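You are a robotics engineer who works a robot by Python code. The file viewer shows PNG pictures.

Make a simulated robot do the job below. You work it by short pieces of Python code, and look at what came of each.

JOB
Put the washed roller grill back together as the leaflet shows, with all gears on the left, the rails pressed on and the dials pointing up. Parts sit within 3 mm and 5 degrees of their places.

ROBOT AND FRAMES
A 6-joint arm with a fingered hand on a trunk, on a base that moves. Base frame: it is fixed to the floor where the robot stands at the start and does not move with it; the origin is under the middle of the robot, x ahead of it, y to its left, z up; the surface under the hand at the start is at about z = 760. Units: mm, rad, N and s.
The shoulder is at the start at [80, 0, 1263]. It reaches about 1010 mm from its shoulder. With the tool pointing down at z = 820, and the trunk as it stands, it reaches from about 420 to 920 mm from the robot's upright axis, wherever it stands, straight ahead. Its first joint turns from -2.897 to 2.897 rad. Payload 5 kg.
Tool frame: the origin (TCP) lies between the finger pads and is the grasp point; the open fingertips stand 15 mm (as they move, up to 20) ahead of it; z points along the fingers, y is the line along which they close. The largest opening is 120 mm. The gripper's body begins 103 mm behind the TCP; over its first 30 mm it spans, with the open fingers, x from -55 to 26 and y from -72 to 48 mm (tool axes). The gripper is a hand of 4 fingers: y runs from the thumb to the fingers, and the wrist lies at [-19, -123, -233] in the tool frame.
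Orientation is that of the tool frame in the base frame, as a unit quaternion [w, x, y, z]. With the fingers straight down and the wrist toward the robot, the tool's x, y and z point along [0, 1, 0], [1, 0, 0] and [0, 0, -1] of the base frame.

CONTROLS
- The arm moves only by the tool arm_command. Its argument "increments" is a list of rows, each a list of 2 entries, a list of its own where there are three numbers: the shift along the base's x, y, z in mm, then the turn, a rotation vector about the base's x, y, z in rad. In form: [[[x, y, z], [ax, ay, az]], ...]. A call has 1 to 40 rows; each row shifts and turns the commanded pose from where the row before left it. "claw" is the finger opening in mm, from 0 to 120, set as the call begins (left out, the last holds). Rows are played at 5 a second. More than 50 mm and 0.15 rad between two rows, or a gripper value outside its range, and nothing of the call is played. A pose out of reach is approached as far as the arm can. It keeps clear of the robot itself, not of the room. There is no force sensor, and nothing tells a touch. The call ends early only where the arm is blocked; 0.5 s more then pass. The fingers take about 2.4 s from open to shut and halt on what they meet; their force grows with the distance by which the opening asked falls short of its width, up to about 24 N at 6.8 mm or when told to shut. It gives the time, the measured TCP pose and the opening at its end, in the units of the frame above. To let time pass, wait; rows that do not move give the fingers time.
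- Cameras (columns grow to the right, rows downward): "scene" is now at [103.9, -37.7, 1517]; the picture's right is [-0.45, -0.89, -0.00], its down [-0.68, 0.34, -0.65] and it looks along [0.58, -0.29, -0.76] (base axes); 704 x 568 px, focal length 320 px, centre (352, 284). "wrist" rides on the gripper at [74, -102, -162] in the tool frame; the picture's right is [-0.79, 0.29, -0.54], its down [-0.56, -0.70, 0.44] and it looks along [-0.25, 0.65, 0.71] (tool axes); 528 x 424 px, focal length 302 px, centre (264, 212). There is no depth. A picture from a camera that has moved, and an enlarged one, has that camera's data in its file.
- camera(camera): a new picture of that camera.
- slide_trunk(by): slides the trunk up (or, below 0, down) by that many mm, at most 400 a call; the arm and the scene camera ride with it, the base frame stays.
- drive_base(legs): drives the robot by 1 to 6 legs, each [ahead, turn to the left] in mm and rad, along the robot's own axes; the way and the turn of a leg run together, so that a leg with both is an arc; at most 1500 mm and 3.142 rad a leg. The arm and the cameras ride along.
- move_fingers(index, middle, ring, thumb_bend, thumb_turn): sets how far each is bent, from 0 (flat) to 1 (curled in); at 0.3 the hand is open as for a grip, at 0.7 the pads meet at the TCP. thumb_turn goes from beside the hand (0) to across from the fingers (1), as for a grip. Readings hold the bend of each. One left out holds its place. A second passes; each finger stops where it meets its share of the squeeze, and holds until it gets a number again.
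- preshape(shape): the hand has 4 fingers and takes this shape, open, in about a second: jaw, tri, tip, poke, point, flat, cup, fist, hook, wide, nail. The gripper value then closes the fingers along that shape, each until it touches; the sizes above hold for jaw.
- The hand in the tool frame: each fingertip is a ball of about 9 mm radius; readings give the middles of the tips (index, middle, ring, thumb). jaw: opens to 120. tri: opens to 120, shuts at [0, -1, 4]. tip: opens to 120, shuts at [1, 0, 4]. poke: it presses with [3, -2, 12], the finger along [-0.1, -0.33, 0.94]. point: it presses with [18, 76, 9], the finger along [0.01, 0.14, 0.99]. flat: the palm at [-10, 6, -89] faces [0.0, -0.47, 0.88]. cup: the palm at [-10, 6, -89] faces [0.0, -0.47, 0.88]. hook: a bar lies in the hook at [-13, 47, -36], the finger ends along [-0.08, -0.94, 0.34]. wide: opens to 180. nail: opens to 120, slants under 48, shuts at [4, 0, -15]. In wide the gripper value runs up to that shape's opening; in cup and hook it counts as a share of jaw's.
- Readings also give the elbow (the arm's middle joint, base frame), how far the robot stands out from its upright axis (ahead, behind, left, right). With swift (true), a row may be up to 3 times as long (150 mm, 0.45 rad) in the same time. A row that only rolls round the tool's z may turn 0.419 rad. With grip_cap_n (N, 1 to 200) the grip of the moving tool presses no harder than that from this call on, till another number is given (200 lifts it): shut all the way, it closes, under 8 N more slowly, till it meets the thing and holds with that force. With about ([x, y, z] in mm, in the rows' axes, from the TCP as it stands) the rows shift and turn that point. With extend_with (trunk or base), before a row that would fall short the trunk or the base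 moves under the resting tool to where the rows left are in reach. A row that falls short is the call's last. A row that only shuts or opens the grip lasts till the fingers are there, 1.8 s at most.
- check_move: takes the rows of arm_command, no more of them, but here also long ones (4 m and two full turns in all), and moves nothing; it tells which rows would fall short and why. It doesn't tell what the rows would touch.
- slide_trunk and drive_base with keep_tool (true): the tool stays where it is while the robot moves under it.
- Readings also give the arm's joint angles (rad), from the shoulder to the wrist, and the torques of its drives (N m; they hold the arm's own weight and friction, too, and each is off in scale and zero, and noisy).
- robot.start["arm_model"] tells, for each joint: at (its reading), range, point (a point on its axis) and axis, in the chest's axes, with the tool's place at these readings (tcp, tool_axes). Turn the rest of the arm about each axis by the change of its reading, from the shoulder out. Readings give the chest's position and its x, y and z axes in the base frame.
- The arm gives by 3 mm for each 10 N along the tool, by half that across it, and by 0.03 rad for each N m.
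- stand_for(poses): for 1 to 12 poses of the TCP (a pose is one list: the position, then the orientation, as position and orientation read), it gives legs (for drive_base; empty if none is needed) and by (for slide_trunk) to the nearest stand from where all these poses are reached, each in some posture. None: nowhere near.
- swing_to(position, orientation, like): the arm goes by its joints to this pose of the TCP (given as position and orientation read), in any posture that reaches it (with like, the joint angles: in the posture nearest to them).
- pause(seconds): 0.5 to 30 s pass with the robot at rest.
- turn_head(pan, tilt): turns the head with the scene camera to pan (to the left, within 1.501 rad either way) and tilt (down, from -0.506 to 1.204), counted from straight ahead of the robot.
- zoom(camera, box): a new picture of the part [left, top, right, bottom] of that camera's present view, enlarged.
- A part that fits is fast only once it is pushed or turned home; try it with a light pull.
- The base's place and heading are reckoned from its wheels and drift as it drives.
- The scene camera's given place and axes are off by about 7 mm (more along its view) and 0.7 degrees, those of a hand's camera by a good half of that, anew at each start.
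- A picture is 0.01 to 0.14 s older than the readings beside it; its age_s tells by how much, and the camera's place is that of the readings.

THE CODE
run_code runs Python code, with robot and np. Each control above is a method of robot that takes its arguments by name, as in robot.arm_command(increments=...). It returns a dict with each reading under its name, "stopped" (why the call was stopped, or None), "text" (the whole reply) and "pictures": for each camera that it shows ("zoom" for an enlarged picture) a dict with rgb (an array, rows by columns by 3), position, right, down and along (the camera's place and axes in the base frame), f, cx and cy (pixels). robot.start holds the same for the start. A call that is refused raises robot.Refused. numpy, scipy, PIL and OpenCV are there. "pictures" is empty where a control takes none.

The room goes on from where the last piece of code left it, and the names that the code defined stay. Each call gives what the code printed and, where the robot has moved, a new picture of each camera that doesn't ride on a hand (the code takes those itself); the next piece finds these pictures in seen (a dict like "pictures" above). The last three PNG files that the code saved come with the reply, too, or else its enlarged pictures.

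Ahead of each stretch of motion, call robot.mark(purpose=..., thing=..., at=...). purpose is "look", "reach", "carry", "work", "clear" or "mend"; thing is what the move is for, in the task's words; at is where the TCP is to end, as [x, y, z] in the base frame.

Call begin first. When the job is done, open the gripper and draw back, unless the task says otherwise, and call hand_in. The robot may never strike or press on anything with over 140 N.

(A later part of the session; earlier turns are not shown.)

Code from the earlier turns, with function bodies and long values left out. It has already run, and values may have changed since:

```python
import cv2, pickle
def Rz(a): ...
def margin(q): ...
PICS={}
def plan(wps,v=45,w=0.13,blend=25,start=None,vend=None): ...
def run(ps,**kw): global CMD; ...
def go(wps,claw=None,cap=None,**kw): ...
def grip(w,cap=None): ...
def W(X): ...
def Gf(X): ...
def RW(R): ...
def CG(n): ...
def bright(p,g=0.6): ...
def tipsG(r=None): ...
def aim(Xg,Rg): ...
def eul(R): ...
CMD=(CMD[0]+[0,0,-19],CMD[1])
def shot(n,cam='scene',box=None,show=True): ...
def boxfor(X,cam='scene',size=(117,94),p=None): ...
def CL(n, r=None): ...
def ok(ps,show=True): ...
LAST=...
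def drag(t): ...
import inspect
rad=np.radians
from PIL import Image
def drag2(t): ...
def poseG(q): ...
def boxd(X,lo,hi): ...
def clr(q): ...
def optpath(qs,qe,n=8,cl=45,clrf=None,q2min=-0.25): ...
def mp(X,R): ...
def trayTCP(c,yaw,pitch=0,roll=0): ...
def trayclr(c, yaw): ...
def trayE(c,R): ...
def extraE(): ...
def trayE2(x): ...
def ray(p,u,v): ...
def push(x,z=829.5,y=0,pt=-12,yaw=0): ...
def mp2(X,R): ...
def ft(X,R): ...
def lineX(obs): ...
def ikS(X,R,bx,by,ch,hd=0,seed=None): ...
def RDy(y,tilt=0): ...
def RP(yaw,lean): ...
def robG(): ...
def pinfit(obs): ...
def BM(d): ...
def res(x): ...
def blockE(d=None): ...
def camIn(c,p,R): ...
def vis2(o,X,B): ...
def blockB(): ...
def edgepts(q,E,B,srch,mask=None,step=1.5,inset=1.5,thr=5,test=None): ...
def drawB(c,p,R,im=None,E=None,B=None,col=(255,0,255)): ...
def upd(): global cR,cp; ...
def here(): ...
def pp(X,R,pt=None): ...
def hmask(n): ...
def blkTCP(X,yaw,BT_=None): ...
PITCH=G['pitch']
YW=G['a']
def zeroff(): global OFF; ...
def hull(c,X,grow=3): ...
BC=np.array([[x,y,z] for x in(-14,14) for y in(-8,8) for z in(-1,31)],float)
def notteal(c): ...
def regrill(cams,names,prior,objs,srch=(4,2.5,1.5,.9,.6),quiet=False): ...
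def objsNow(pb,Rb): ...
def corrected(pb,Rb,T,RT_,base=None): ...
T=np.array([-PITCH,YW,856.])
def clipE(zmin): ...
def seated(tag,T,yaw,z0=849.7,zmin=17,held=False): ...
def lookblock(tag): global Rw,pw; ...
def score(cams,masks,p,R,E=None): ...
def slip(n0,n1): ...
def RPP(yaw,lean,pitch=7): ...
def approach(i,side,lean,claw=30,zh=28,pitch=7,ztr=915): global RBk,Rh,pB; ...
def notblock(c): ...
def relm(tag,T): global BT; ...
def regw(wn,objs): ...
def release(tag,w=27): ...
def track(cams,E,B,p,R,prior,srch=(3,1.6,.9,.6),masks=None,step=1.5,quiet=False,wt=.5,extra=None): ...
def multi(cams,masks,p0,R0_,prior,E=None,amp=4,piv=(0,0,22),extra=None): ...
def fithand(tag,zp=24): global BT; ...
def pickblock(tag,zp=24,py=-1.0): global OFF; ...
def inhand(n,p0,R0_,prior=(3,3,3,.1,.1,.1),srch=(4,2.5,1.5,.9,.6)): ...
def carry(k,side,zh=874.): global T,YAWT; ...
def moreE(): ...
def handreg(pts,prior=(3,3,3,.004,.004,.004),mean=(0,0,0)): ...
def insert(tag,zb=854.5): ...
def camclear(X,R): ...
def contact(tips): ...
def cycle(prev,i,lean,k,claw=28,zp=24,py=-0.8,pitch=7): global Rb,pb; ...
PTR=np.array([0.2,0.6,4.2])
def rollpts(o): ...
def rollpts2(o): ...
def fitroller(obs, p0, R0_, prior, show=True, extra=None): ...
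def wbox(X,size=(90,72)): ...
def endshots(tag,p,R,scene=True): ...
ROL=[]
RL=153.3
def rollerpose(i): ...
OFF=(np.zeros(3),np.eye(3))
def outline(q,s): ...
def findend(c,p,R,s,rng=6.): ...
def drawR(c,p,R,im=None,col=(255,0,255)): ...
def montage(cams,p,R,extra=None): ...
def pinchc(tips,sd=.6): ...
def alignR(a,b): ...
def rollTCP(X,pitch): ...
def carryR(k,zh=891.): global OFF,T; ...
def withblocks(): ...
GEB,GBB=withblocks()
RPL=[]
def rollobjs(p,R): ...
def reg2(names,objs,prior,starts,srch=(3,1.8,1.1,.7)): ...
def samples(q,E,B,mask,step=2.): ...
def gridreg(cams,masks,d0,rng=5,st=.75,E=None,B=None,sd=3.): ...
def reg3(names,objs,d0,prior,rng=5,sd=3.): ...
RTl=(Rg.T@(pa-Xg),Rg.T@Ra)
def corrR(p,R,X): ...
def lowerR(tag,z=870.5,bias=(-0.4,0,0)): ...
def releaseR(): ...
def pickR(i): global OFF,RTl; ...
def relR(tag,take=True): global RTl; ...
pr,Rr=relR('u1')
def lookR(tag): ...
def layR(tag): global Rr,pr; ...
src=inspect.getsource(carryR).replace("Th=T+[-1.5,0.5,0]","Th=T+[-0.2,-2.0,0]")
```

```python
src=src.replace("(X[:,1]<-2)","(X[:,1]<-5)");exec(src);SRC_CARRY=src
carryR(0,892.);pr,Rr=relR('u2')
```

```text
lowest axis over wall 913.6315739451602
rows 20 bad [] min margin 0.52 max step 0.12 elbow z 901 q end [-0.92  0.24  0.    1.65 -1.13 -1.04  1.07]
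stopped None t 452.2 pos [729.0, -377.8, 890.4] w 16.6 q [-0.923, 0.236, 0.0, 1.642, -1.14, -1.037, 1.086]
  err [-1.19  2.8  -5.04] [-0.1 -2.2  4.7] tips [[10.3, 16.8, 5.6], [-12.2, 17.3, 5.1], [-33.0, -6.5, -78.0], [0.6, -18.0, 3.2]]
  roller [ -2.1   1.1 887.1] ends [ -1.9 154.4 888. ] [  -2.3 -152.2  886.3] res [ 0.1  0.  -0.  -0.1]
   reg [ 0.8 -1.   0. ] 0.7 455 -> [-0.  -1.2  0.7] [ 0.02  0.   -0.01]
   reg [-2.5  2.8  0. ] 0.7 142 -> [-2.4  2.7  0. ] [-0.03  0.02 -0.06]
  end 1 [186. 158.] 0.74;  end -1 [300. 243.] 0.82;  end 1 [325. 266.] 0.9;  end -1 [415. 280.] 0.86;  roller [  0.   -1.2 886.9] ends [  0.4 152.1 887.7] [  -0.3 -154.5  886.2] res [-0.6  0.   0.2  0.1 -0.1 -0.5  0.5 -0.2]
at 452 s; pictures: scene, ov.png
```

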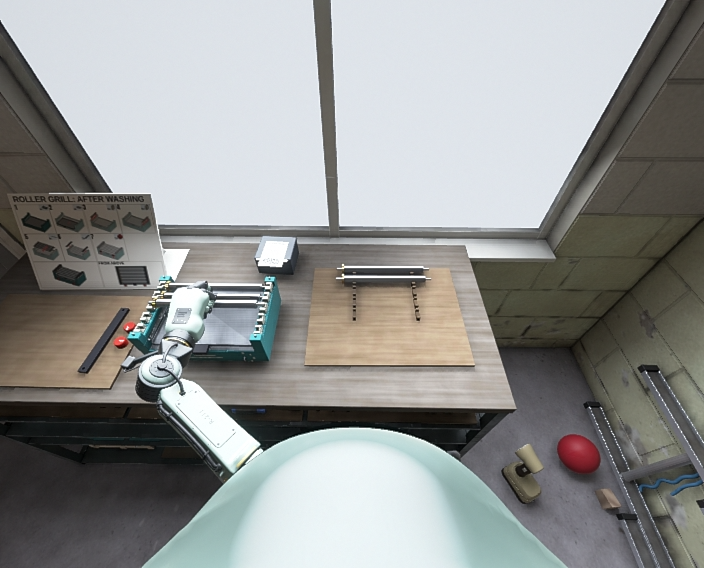

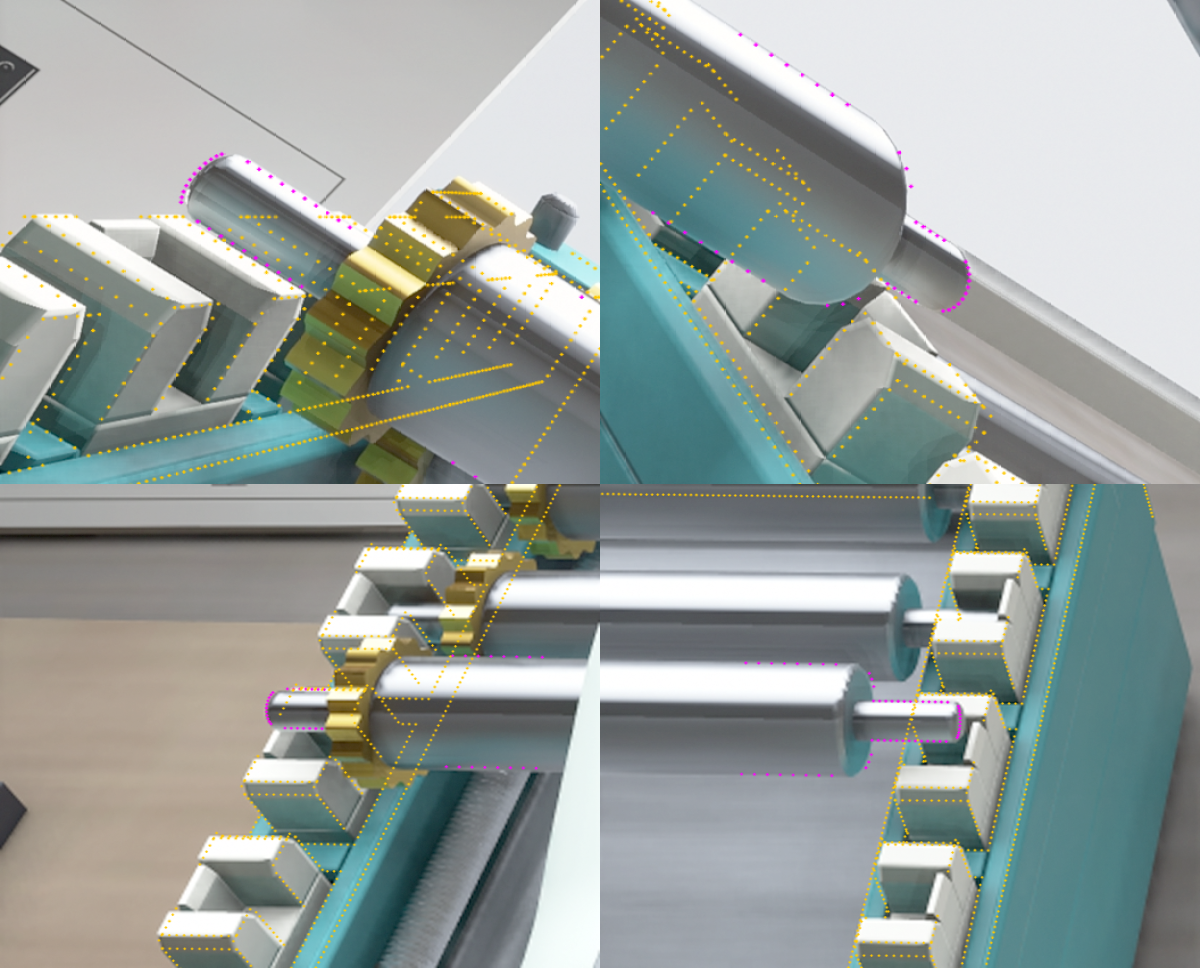

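```python
layR('u2')
```

```text
rows 7 bad [] min margin 0.92 max step 0.01 elbow z 916 q end [-0.92  0.24  0.    1.61 -1.16 -1.02  1.12]
stopped None t 453.8 pos [730.1, -376.5, 875.9] w 16.6 q [-0.925, 0.236, 0.0, 1.6, -1.164, -1.021, 1.133]
  err [-0.86  3.07 -3.09] [ 7.3 -4.3  3.4] tips [[10.3, 16.8, 5.6], [-12.2, 17.3, 5.1], [-33.0, -6.5, -78.0], [0.6, -18.0, 3.2]]
at 454 s; pictures: scene, ov.png
```

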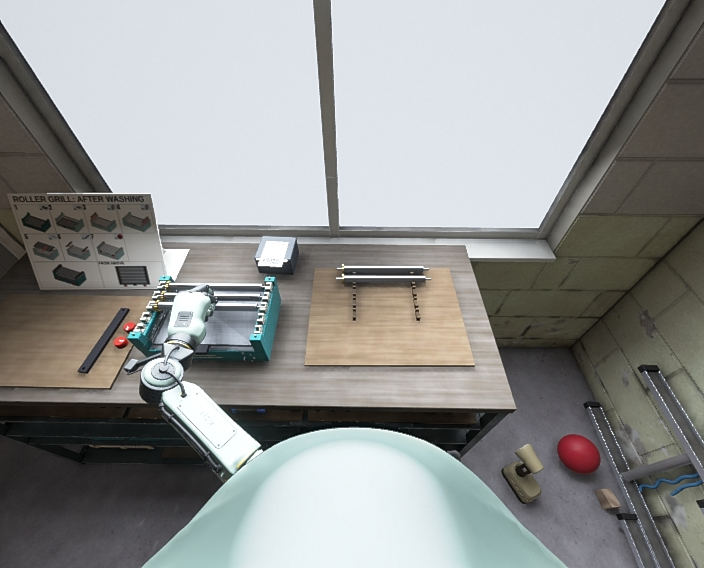

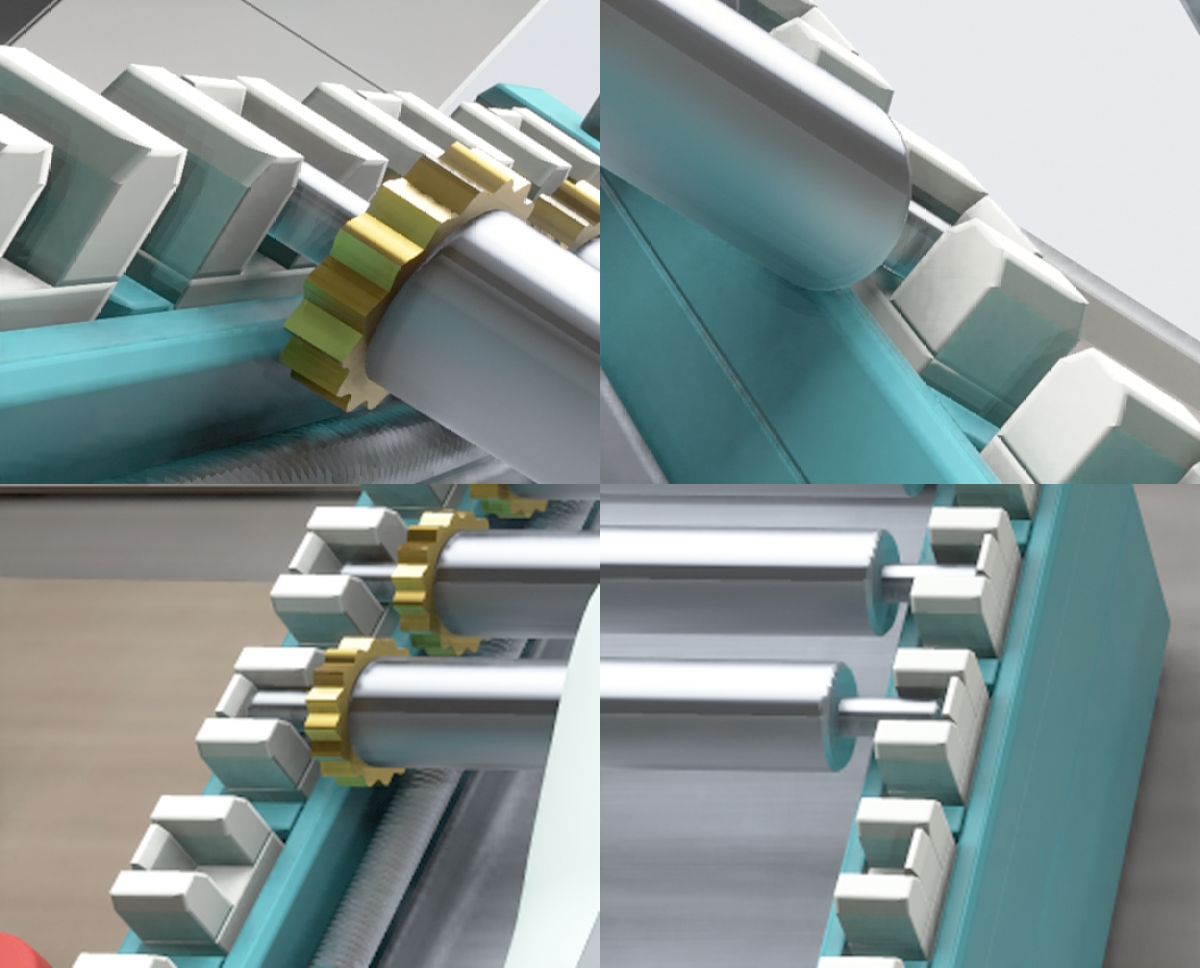

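```python
releaseR();pickR(3)
shot('z82','scene',box=boxfor([20,0,870],size=(130,105)))
carryR(-1,892.);pr,Rr=relR('u3')
```

```text
stopped None t 455.4 pos [730.2, -376.2, 875.8] w 27.5 q [-0.925, 0.236, 0.0, 1.599, -1.164, -1.021, 1.133]
  err [-0.76  3.37 -3.19] [ 7.3 -4.3  3.4] tips [[11.7, 23.0, 4.9], [-11.0, 23.9, 5.3], [-32.9, -8.7, -69.1], [0.3, -23.3, 3.5]]
rows 23 bad [] min margin 0.58 max step 0.17 elbow z 911 q end [ 0.21  0.46  0.    1.34  0.19 -0.97 -0.25]
stopped None t 460.5 pos [741.7, -897.1, 792.5] w 26.8 q [0.204, 0.454, 0.0, 1.351, 0.19, -0.967, -0.244]
  err [-0.45  2.85 -1.18] [-0.1 -3.1 -4.5] tips [[11.7, 23.0, 4.9], [-12.3, 21.9, 4.4], [-32.8, -9.3, -66.1], [0.3, -23.3, 3.5]]
  open tips [[22.5, 15.2, 4.9], [21.5, -8.8, 5.1], [-23.0, 3.4, -3.5]]
stopped None t 461.8 pos [740.0, -897.8, 791.3] w 20.1 q [0.204, 0.454, 0.0, 1.349, 0.19, -0.967, -0.244]
  err [-2.15  2.15 -2.38] [ 1.5 -2.  -4.3] tips [[10.8, 17.8, 4.5], [-10.7, 17.3, 4.4], [-33.1, -7.5, -70.8], [-0.8, -16.9, 2.8]]
  shut tips [[16.0, 13.1, 2.9], [15.6, -8.5, 2.9], [-18.2, 1.2, -2.7]]
lowest axis over wall 913.5384705770381
rows 21 bad [] min margin 0.53 max step 0.13 elbow z 900 q end [-0.99  0.19  0.    1.71 -1.16 -1.11  1.09]
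stopped None t 466.9 pos [694.7, -366.5, 890.2] w 19.0 q [-0.99, 0.192, 0.0, 1.705, -1.162, -1.11, 1.096]
  err [-0.37  2.34 -3.78] [4.6 3.8 1.1] tips [[10.8, 17.8, 4.5], [-10.7, 17.3, 4.4], [-33.5, -6.1, -78.1], [-0.8, -16.9, 2.8]]
  roller [-37.5   1.4 887.8] ends [-37.8 154.7 889.8] [ -37.3 -151.9  885.8] res [ 0.  0.  0. -0.]
   reg [ 0.8 -1.   0. ] 0.69 426 -> [-0.2 -1.3  0.9] [0.02 0.   0.02]
   reg [-7.  -0.2  2.2] 0.68 133 -> [-6.8 -0.3  1.8] [-0.06  0.05  0.03]
  end 1 [183. 153.] 0.75;  end -1 [288. 246.] 0.91;  end 1 [307. 268.] 0.78;  end -1 [410. 277.] 0.84;  roller [-32.6   1.4 885.9] ends [-33.9 154.7 888.7] [ -31.4 -151.9  883.1] res [-1.3 -0.4  0.4  1.1  0.3 -0.9  0.6 -1.2]
at 467 s; pictures: scene, z82.png, ov.png
```

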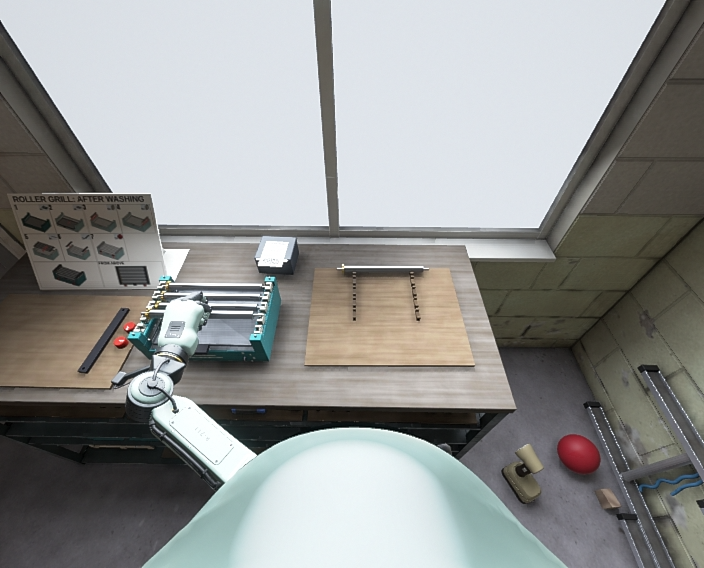

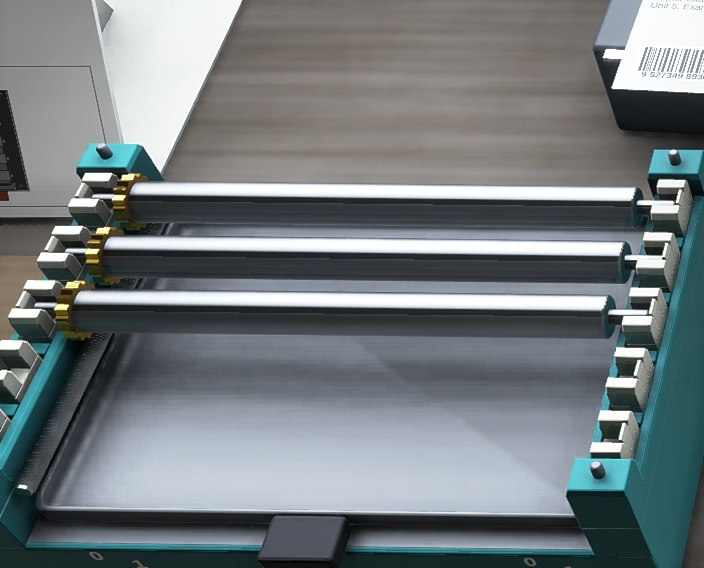

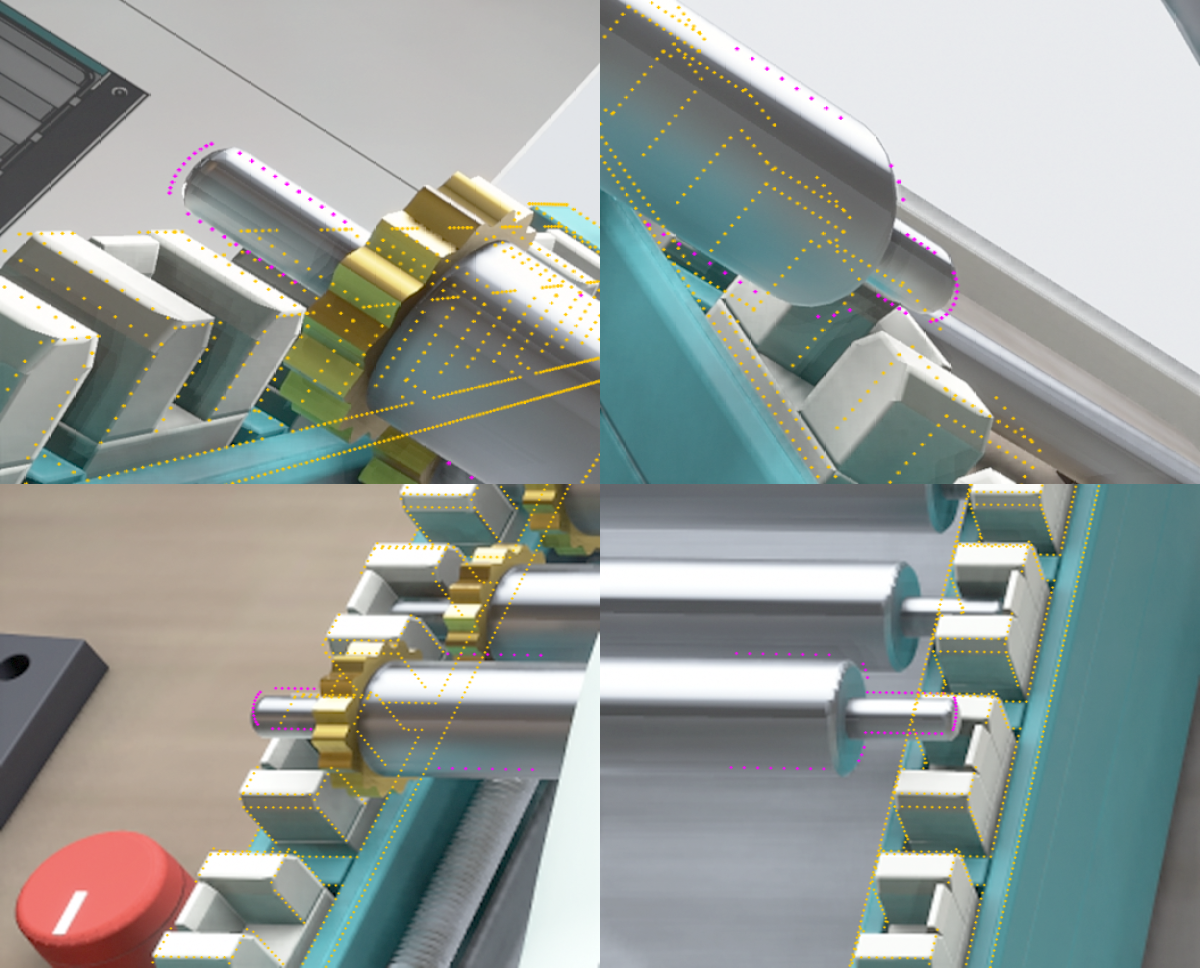

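```python
src=inspect.getsource(relR).replace("ob,d0,(1,1,1,.003,.003,.003))","ob,d0,(.7,.7,.7,.002,.002,.002),rng=2.25,sd=1.2)").replace("d0=np.array([-3.5,1.,0.5])","d0=np.array([-3.0,1.5,0.3])");exec(src);SRC_REL=src
pr,Rr=relR('u3',False)
```

```text
roller [-37.9   0.9 887.9] ends [-39.  154.2 890.3] [ -36.8 -152.3  885.5] res [ 0. -0.  0. -0.]
   reg [ 0.8 -1.   0. ] 0.69 419 -> [-0.1 -1.3  0.9] [0.02 0.   0.02]
   reg [-4.5  0.8  1. ] 0.72 135 -> [-4.4  0.6  0.8] [-0.03  0.01  0.02]
  end 1 [182. 152.] 0.77;  end -1 [288. 245.] 0.9;  end 1 [307. 272.] 0.9;  end -1 [410. 277.] 0.84;  roller [-34.4   0.7 887. ] ends [-35.4 154.  889.4] [ -33.3 -152.6  884.6] res [-0.9 -0.1  0.3  0.4  0.  -0.7  0.6 -0.5]
at 467 s; pictures: ov.png
```

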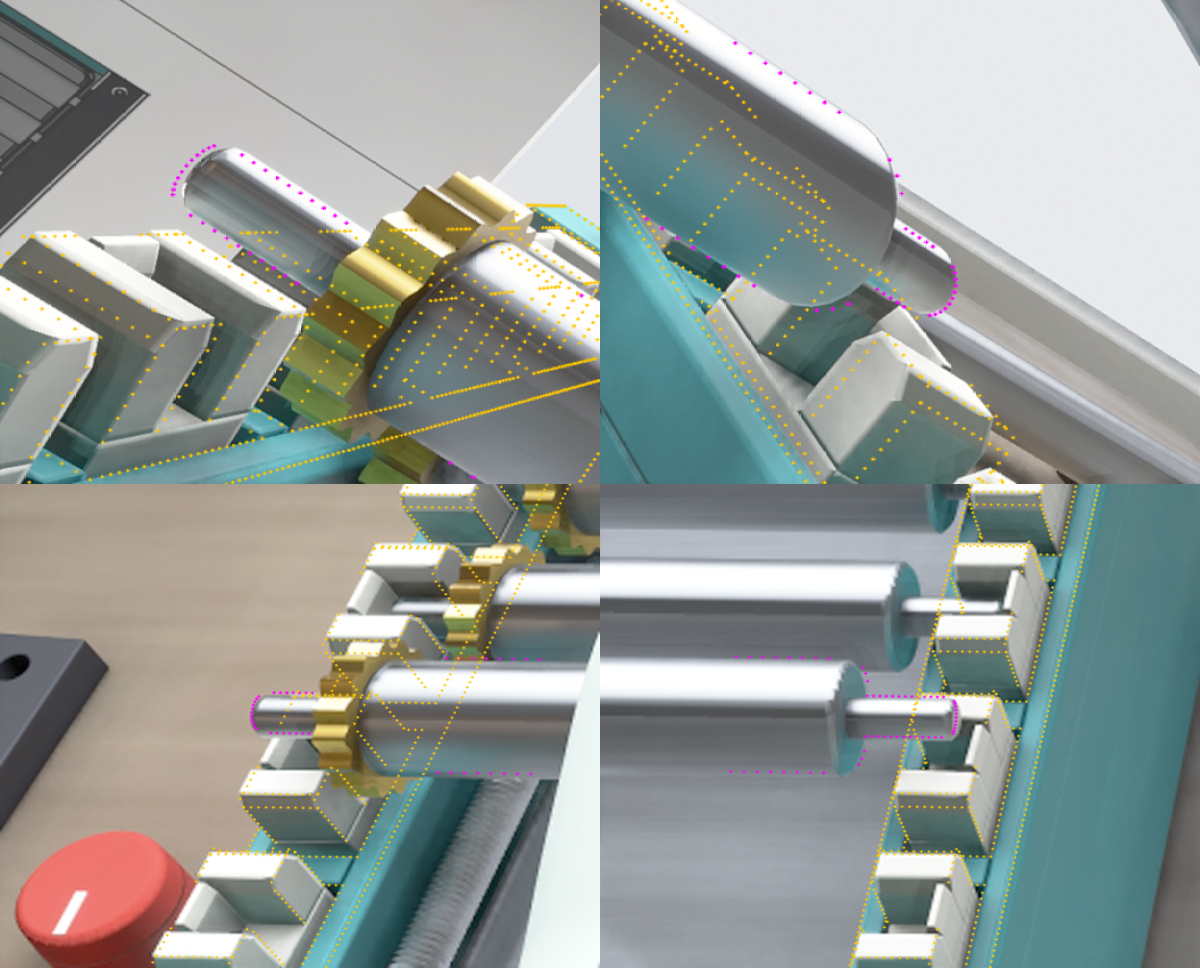

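```python
pr=pr+[-0.4,0,0];layR('u3')
```

```text
rows 8 bad [] min margin 0.86 max step 0.01 elbow z 910 q end [-0.99  0.19  0.    1.67 -1.19 -1.1   1.13]
stopped None t 469.3 pos [692.9, -367.2, 874.0] w 19.0 q [-0.997, 0.183, 0.0, 1.669, -1.199, -1.103, 1.138]
  err [-1.26  1.98 -3.45] [ 3.  -6.8  3.7] tips [[10.8, 17.8, 4.5], [-10.7, 17.3, 4.4], [-33.5, -6.1, -78.1], [-0.8, -16.9, 2.8]]
at 469 s; pictures: scene, ov.png
```

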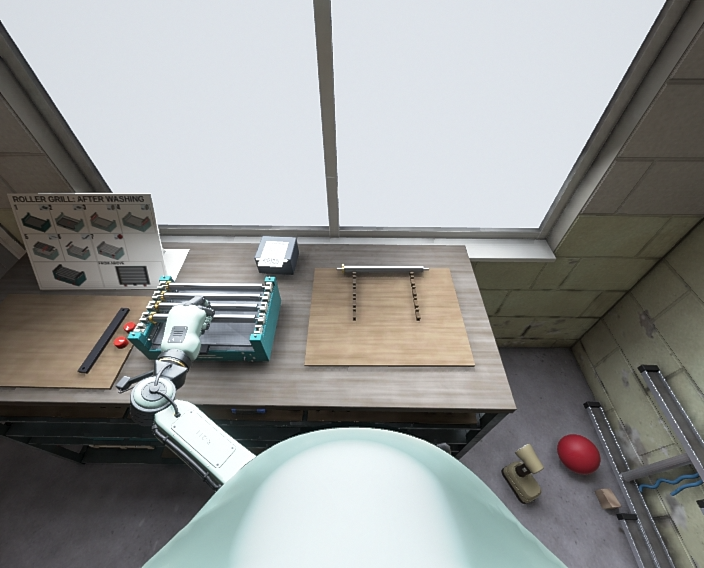

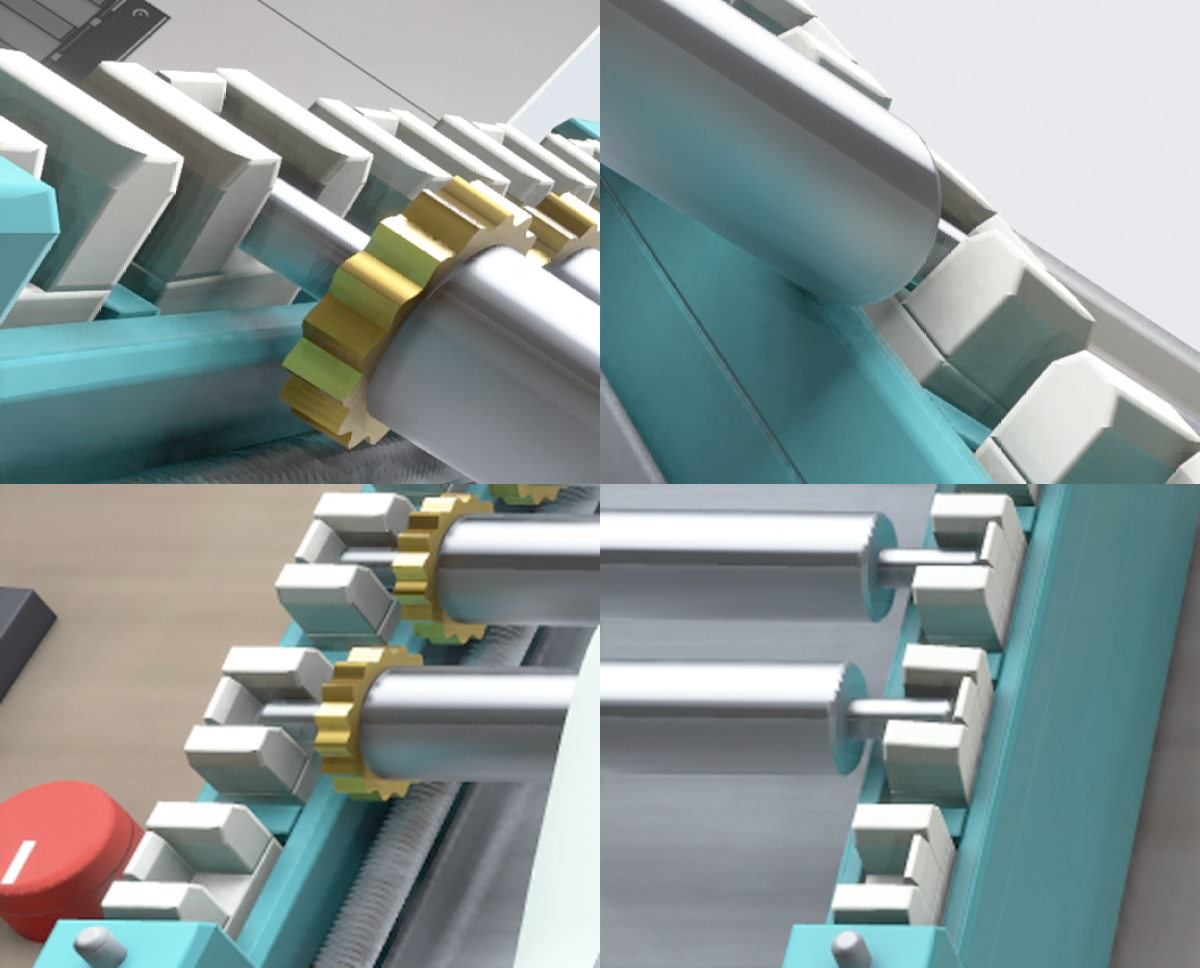

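```python
releaseR();pickR(4)
shot('z83','scene',box=boxfor([0,-150,870],size=(84,68)));shot('z83b','scene',box=boxfor([0,150,870],size=(84,68)));
def checkblocks(n,side,ks=range(-2,3)):
    cs,ds=regrill([CG(n)],[n],(1,1,1,.001,.001,.001),[BC+[k*PITCH,side*YW,849.7] for k in range(-2,3)],srch=(1.5,1,.7),quiet=True);c=cs[0]
    E=np.array([e for e in clipE(19)])
    for k in ks:
        c['_c']={};p0=np.array([k*PITCH,side*YW,849.7]);p,R=track([c],E,blockB(),p0,Rz(0 if side>0 else np.pi),np.array([1,1,.3,.03,.02,.04]),srch=(2,1.3,.9,.6),quiet=True)
        print(side,k,'top off',np.round(p+R@[0,0,28]-p0-[0,0,28],1),'rot',np.round(eul(R@Rz(0 if side>0 else np.pi)),1))
checkblocks('z83',-1);checkblocks('z83b',1)
```

```text
stopped None t 470.8 pos [693.0, -367.0, 874.3] w 28.4 q [-0.997, 0.183, 0.0, 1.667, -1.199, -1.101, 1.138]
  err [-1.16  2.18 -3.15] [ 3.  -6.8  3.7] tips [[11.2, 21.9, 4.0], [-10.4, 23.3, 5.1], [-33.0, -8.4, -68.4], [-0.5, -23.2, 2.8]]
rows 24 bad [] min margin 0.55 max step 0.17 elbow z 907 q end [ 0.19  0.59  0.    1.13  0.19 -0.88 -0.25]
stopped None t 475.9 pos [785.7, -913.8, 791.7] w 26.3 q [0.192, 0.581, 0.0, 1.134, 0.199, -0.876, -0.258]
  err [ 2.05  0.29 -1.98] [-0.7 -3.1  3. ] tips [[11.4, 21.8, 4.5], [-10.4, 23.3, 5.1], [-33.2, -7.8, -65.0], [-0.4, -24.6, 4.6]]
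  open tips [[24.4, 13.4, 4.2], [26.3, -8.3, 3.9], [-20.8, 1.0, -5.7]]
stopped None t 477.2 pos [782.8, -911.3, 790.2] w 16.5 q [0.192, 0.579, 0.0, 1.136, 0.199, -0.876, -0.258]
  err [-0.85  2.79 -3.48] [ 0.3 -4.5  4.8] tips [[10.6, 16.7, 4.4], [-11.2, 17.0, 4.8], [-32.7, -8.2, -71.4], [0.1, -17.6, 3.0]]
  shut tips [[15.8, 14.0, 1.8], [16.5, -7.8, 1.4], [-17.9, 3.0, -4.2]]
-1 -2 top off [-0.6 -0.2 -0. ] rot [-0.2 -0.4 -0.9]
-1 -1 top off [-0.7 -0.7 -0.1] rot [-0.2 -0.6 -0.1]
-1 0 top off [ 0.  -0.3  0. ] rot [-0.2 -0.5 -0.2]
-1 1 top off [-0.6 -0.2 -0. ] rot [-0.3 -0.8 -0.4]
-1 2 top off [-0.9 -0.6 -0.1] rot [ 0.  -0.9 -0.2]
1 -2 top off [-0.6 -0.2 -0. ] rot [ 0.2 -0.6 -0.9]
1 -1 top off [-0.4  0.3  0. ] rot [-0.3 -0.7  0.7]
1 0 top off [ 0.1 -0.6  0. ] rot [ 0.1 -0.7  0.8]
1 1 top off [-0.7  0.2 -0. ] rot [-0.3 -0.8  0.4]
1 2 top off [-0.7 -0.5 -0. ] rot [ 0.2 -1.3  0.4]
at 477 s; pictures: scene, z83.png, z83b.png
```

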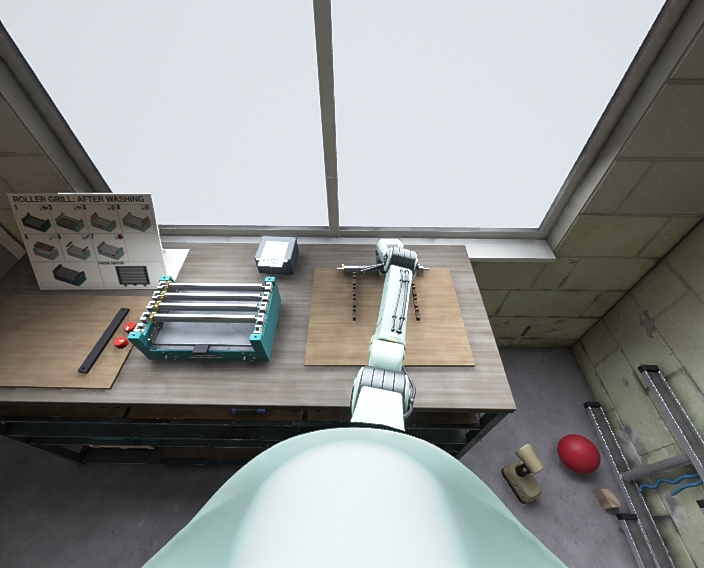

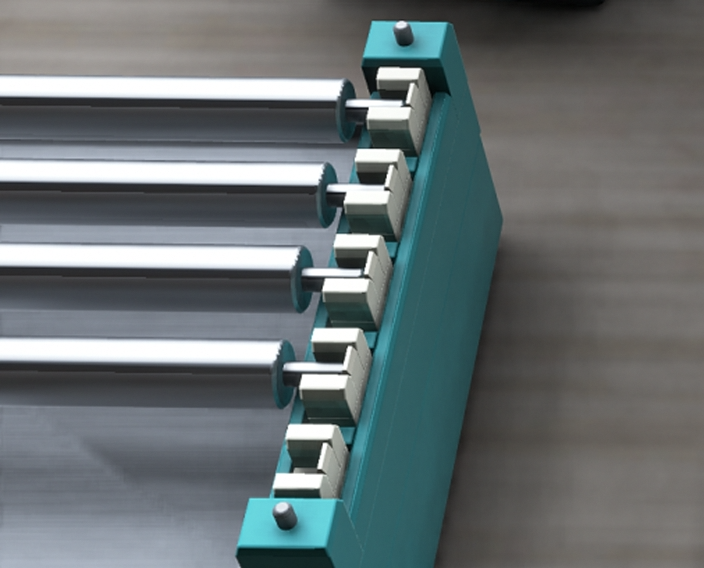

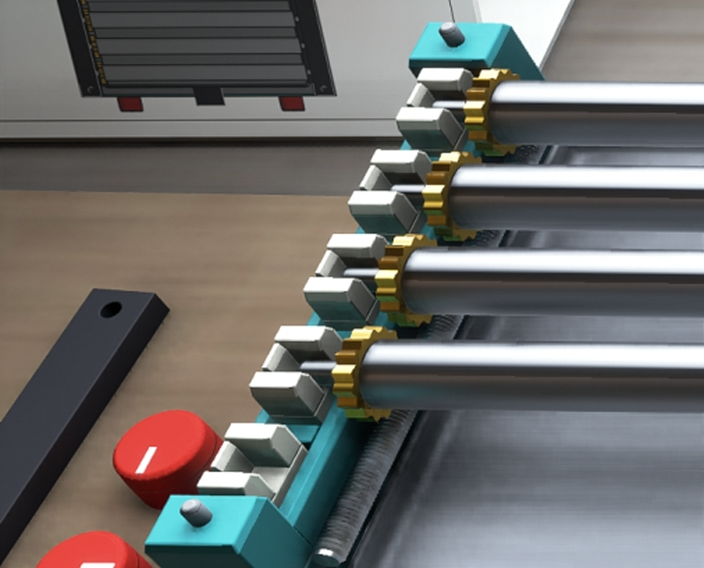

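```python
import inspect
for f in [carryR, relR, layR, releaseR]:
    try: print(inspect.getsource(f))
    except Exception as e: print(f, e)
print(here(), T, RTl, OFF)
```

```text
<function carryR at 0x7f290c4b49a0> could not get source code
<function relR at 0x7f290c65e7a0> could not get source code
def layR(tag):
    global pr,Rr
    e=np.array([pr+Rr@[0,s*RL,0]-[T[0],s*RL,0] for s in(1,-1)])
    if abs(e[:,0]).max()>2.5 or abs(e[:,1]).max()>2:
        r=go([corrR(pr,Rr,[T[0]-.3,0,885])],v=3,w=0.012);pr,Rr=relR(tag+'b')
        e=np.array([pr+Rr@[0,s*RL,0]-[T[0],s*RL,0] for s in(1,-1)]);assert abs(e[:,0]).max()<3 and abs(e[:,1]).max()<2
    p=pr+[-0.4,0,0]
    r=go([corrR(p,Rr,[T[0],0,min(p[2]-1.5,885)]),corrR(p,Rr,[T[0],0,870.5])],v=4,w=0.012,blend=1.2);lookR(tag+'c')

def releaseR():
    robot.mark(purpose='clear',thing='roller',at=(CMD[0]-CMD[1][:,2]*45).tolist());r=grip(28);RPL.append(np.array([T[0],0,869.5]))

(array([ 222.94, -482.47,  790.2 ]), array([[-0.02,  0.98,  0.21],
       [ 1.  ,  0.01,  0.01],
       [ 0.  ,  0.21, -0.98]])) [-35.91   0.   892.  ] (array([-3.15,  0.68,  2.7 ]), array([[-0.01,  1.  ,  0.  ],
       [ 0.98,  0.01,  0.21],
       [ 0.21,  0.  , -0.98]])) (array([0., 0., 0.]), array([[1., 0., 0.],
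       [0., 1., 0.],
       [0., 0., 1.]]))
at 477 s; pictures: none, as the robot has not moved
```

```python
carryR(-2,892.); pr,Rr=relR('u4')
```

```text
lowest axis over wall 913.5420797638101
rows 22 bad [] min margin 0.52 max step 0.16 elbow z 899 q end [-1.05  0.15  0.    1.76 -1.19 -1.17  1.09]
stopped None t 482.0 pos [661.5, -354.6, 891.2] w 15.5 q [-1.056, 0.148, 0.0, 1.763, -1.194, -1.169, 1.1]
  err [-1.38  1.83 -2.34] [-1.2 -1.  -1.5] tips [[10.6, 16.7, 4.4], [-13.0, 17.0, 4.1], [-32.9, -5.2, -77.6], [-0.7, -18.0, 4.2]]
  roller [-74.    1.5 888.8] ends [-74.9 154.8 885.9] [ -73.  -151.8  891.6] res [ 0.1 -0.  -0.   0. ]
   reg [ 0.1 -1.   0.8] 0.78 359 -> [-0.1 -1.2  1.1] [ 0.02  0.01 -0.03]
   reg [-3.   1.5  0.3] 0.8 129 -> [-2.9  1.7  0.3] [-0.03  0.13 -0.04]
  end 1 [152. 184.] 0.76;  end -1 [297. 212.] 0.87;  end 1 [320. 287.] 0.92;  end -1 [399. 250.] 0.82;  roller [-71.    0.4 888.3] ends [-71.6 153.7 884.8] [ -70.4 -152.8  891.8] res [-0.4  0.1  0.1 -0.5 -0.1 -0.4  0.7  0.5]
at 482 s; pictures: scene, ov.png
```

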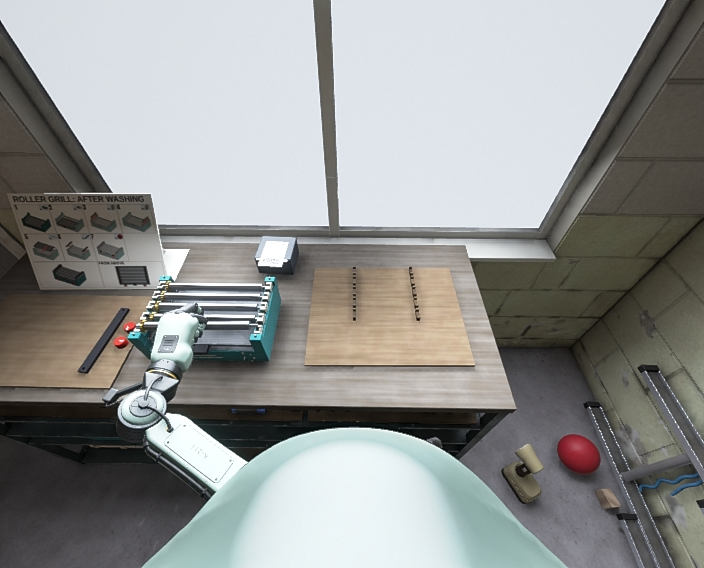

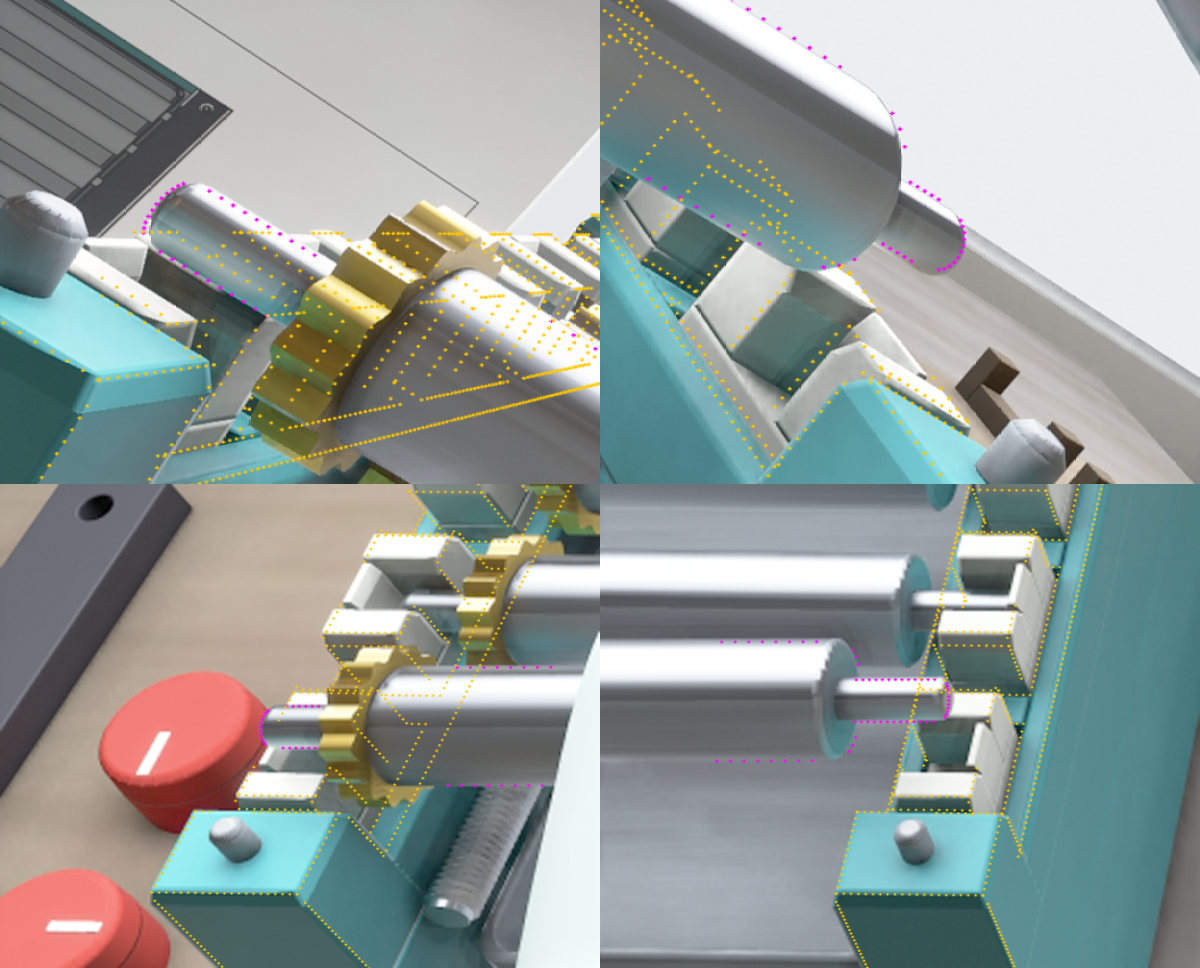

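```python
print(T); layR('u4')
```

```text
[-71.81   0.   892.  ]
rows 8 bad [] min margin 0.80 max step 0.02 elbow z 905 q end [-1.05  0.14  0.    1.73 -1.21 -1.15  1.17]
stopped None t 483.9 pos [662.4, -354.1, 873.1] w 15.5 q [-1.058, 0.134, 0.0, 1.724, -1.211, -1.147, 1.171]
  err [ 0.05  2.63 -2.66] [-2.5  1.   3.5] tips [[10.6, 16.7, 4.4], [-13.0, 17.0, 4.1], [-32.9, -5.2, -77.6], [-0.7, -18.0, 4.2]]
at 484 s; pictures: scene, ov.png
```

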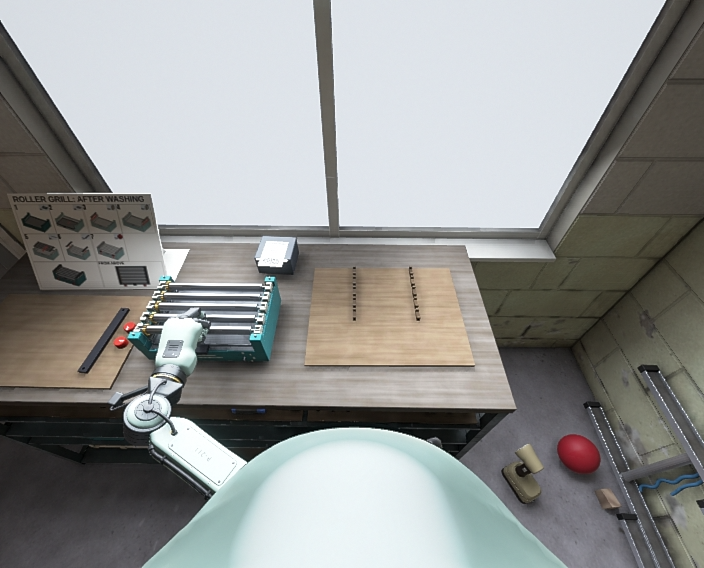

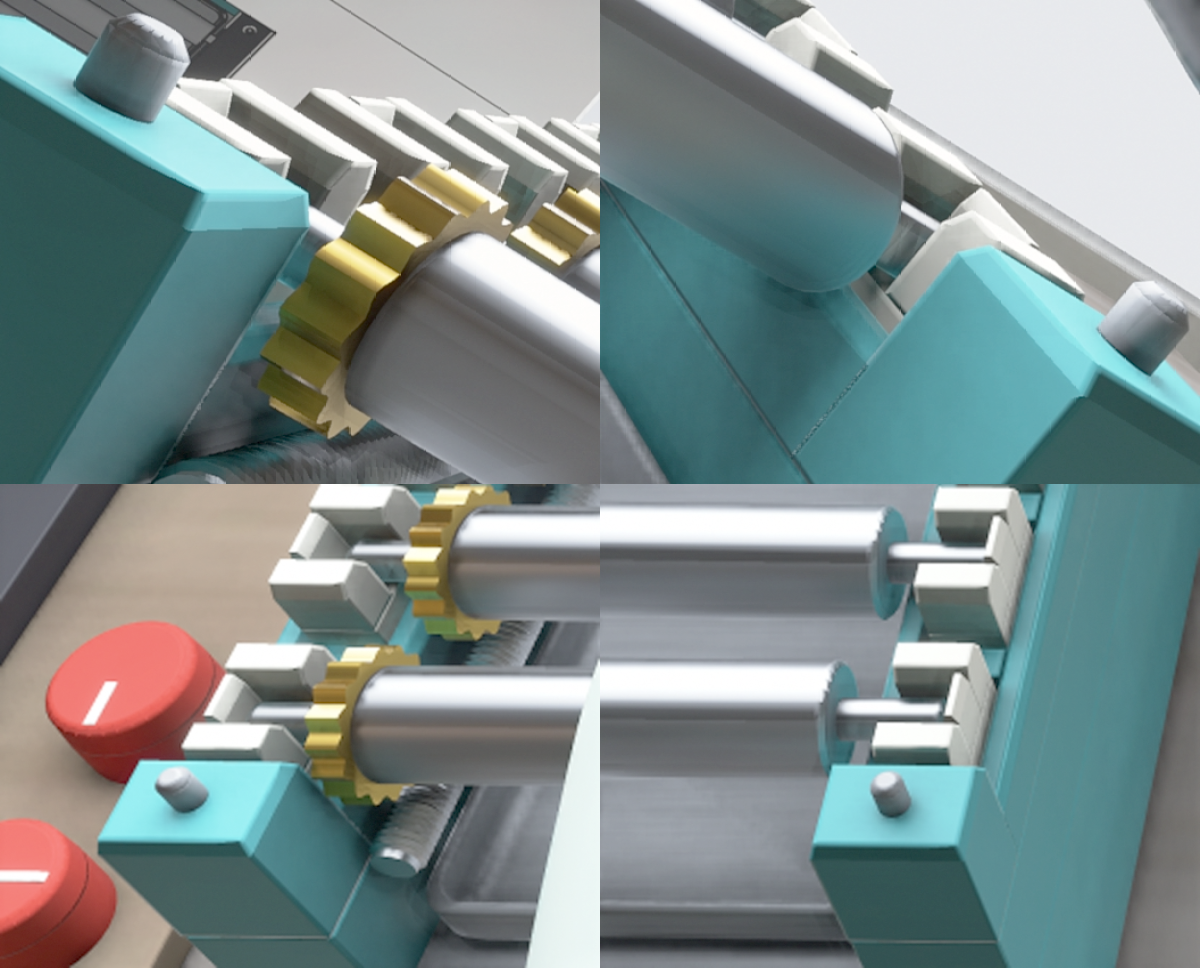

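```python
releaseR()
```

```text
stopped None t 485.3 pos [662.5, -354.0, 873.0] w 27.8 q [-1.056, 0.136, 0.0, 1.724, -1.211, -1.147, 1.171]
  err [ 0.15  2.73 -2.76] [-2.5  1.   3.5] tips [[10.6, 23.6, 4.6], [-11.2, 22.8, 4.5], [-33.1, -8.5, -66.8], [-0.8, -23.5, 3.9]]
at 485 s; pictures: scene
```

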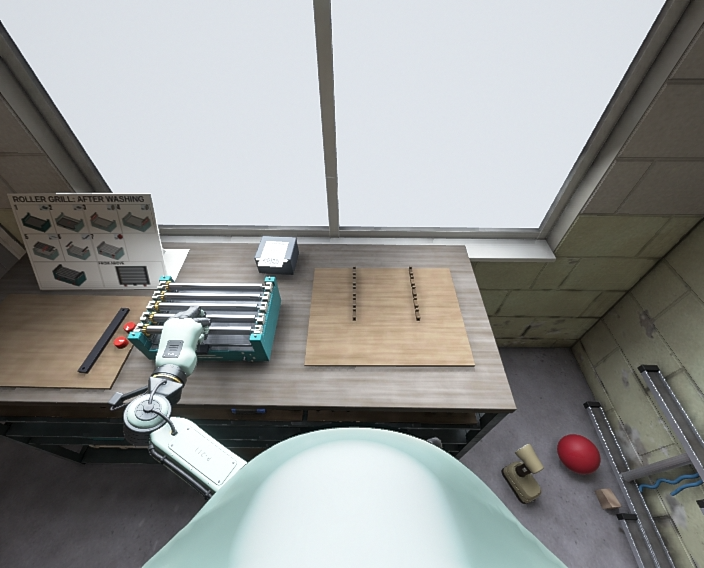

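```python
print(LAST['stands out'],robG(),LAST['chest position'])
p=shot('leafZ',box=[5,185,175,300])
def tryset(bx,by,ch,poses,hd=0):
    out=[]
    for nm,X,R in poses:
        q=ikS(X,R,bx,by,ch,hd)
        out.append('%s %s'%(nm,'--' if q is None else '%.2f'%margin(q)))
    print(bx,by,ch,' | '.join(out))
for lean in (0,15):
  poses=[('r2+',[-43,311,785],RP(86,lean)),('RW+',[0,-150,905],RP(90,lean)),('r2-',[-43,311,785],RP(-94,-lean)),('RW-',[0,-150,905],RP(-90,-lean)),
       ('r1+',[-64,750,778],RP(90,lean)),('LW+',[0,150,905],RP(90,lean)),('pRb',[95,-150,905],RDy(-30,0)),('pRb20',[95,-150,905],RDy(-30,20)),('pLb',[95,150,905],RDy(0,0))]
  print('lean',lean)
  for by in(100,200,300):
    for ch in(1200,1302): tryset(-613,by,ch,poses)
print(np.round(RP(-90,-15),2),np.round(RP(-90,15),2))
```

```text
[577.0, 296.0, 486.0, 338.0] (np.float64(-613.3911213554946), np.float64(-397.75972766774294), np.float64(0.07661292965630435)) [22.1, -553.7, 1302.7]
lean 0
-613 100 1200 r2+ 0.08 | RW+ -- | r2- -- | RW- -- | r1+ 0.47 | LW+ -- | pRb 0.25 | pRb20 0.59 | pLb 0.16
-613 100 1302 r2+ 0.29 | RW+ -- | r2- -- | RW- 0.07 | r1+ -- | LW+ -- | pRb 0.48 | pRb20 0.77 | pLb 0.40
-613 200 1200 r2+ -- | RW+ -- | r2- -- | RW- 0.02 | r1+ 0.56 | LW+ -- | pRb 0.36 | pRb20 0.67 | pLb 0.17
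-613 200 1302 r2+ 0.17 | RW+ 0.02 | r2- -- | RW- 0.20 | r1+ 0.80 | LW+ -- | pRb 0.57 | pRb20 0.92 | pLb 0.41
-613 300 1200 r2+ -- | RW+ -- | r2- -- | RW- 0.17 | r1+ 0.37 | LW+ -- | pRb 0.50 | pRb20 0.78 | pLb 0.20
-613 300 1302 r2+ 0.06 | RW+ -- | r2- -- | RW- 0.35 | r1+ 0.59 | LW+ -- | pRb 0.70 | pRb20 1.01 | pLb 0.42
lean 15
-613 100 1200 r2+ 0.21 | RW+ -- | r2- -- | RW- 0.01 | r1+ 0.86 | LW+ -- | pRb 0.25 | pRb20 0.59 | pLb 0.16
-613 100 1302 r2+ 0.45 | RW+ -- | r2- -- | RW- 0.22 | r1+ 0.53 | LW+ 0.03 | pRb 0.48 | pRb20 0.77 | pLb 0.40
-613 200 1200 r2+ 0.11 | RW+ -- | r2- -- | RW- 0.12 | r1+ 0.63 | LW+ -- | pRb 0.36 | pRb20 0.67 | pLb 0.17
-613 200 1302 r2+ 0.33 | RW+ -- | r2- 0.00 | RW- 0.34 | r1+ 0.88 | LW+ -- | pRb 0.57 | pRb20 0.92 | pLb 0.41
-613 300 1200 r2+ 0.01 | RW+ -- | r2- -- | RW- 0.26 | r1+ 0.48 | LW+ -- | pRb 0.50 | pRb20 0.78 | pLb 0.20
-613 300 1302 r2+ 0.21 | RW+ -- | r2- 0.10 | RW- 0.47 | r1+ 0.72 | LW+ -- | pRb 0.70 | pRb20 1.01 | pLb 0.42
[[ 0.97  0.    0.26]
 [ 0.   -1.    0.  ]
 [ 0.26 -0.   -0.97]] [[ 0.97  0.   -0.26]
 [ 0.   -1.   -0.  ]
 [-0.26  0.   -0.97]]
at 485 s; pictures: leafZ.png
```

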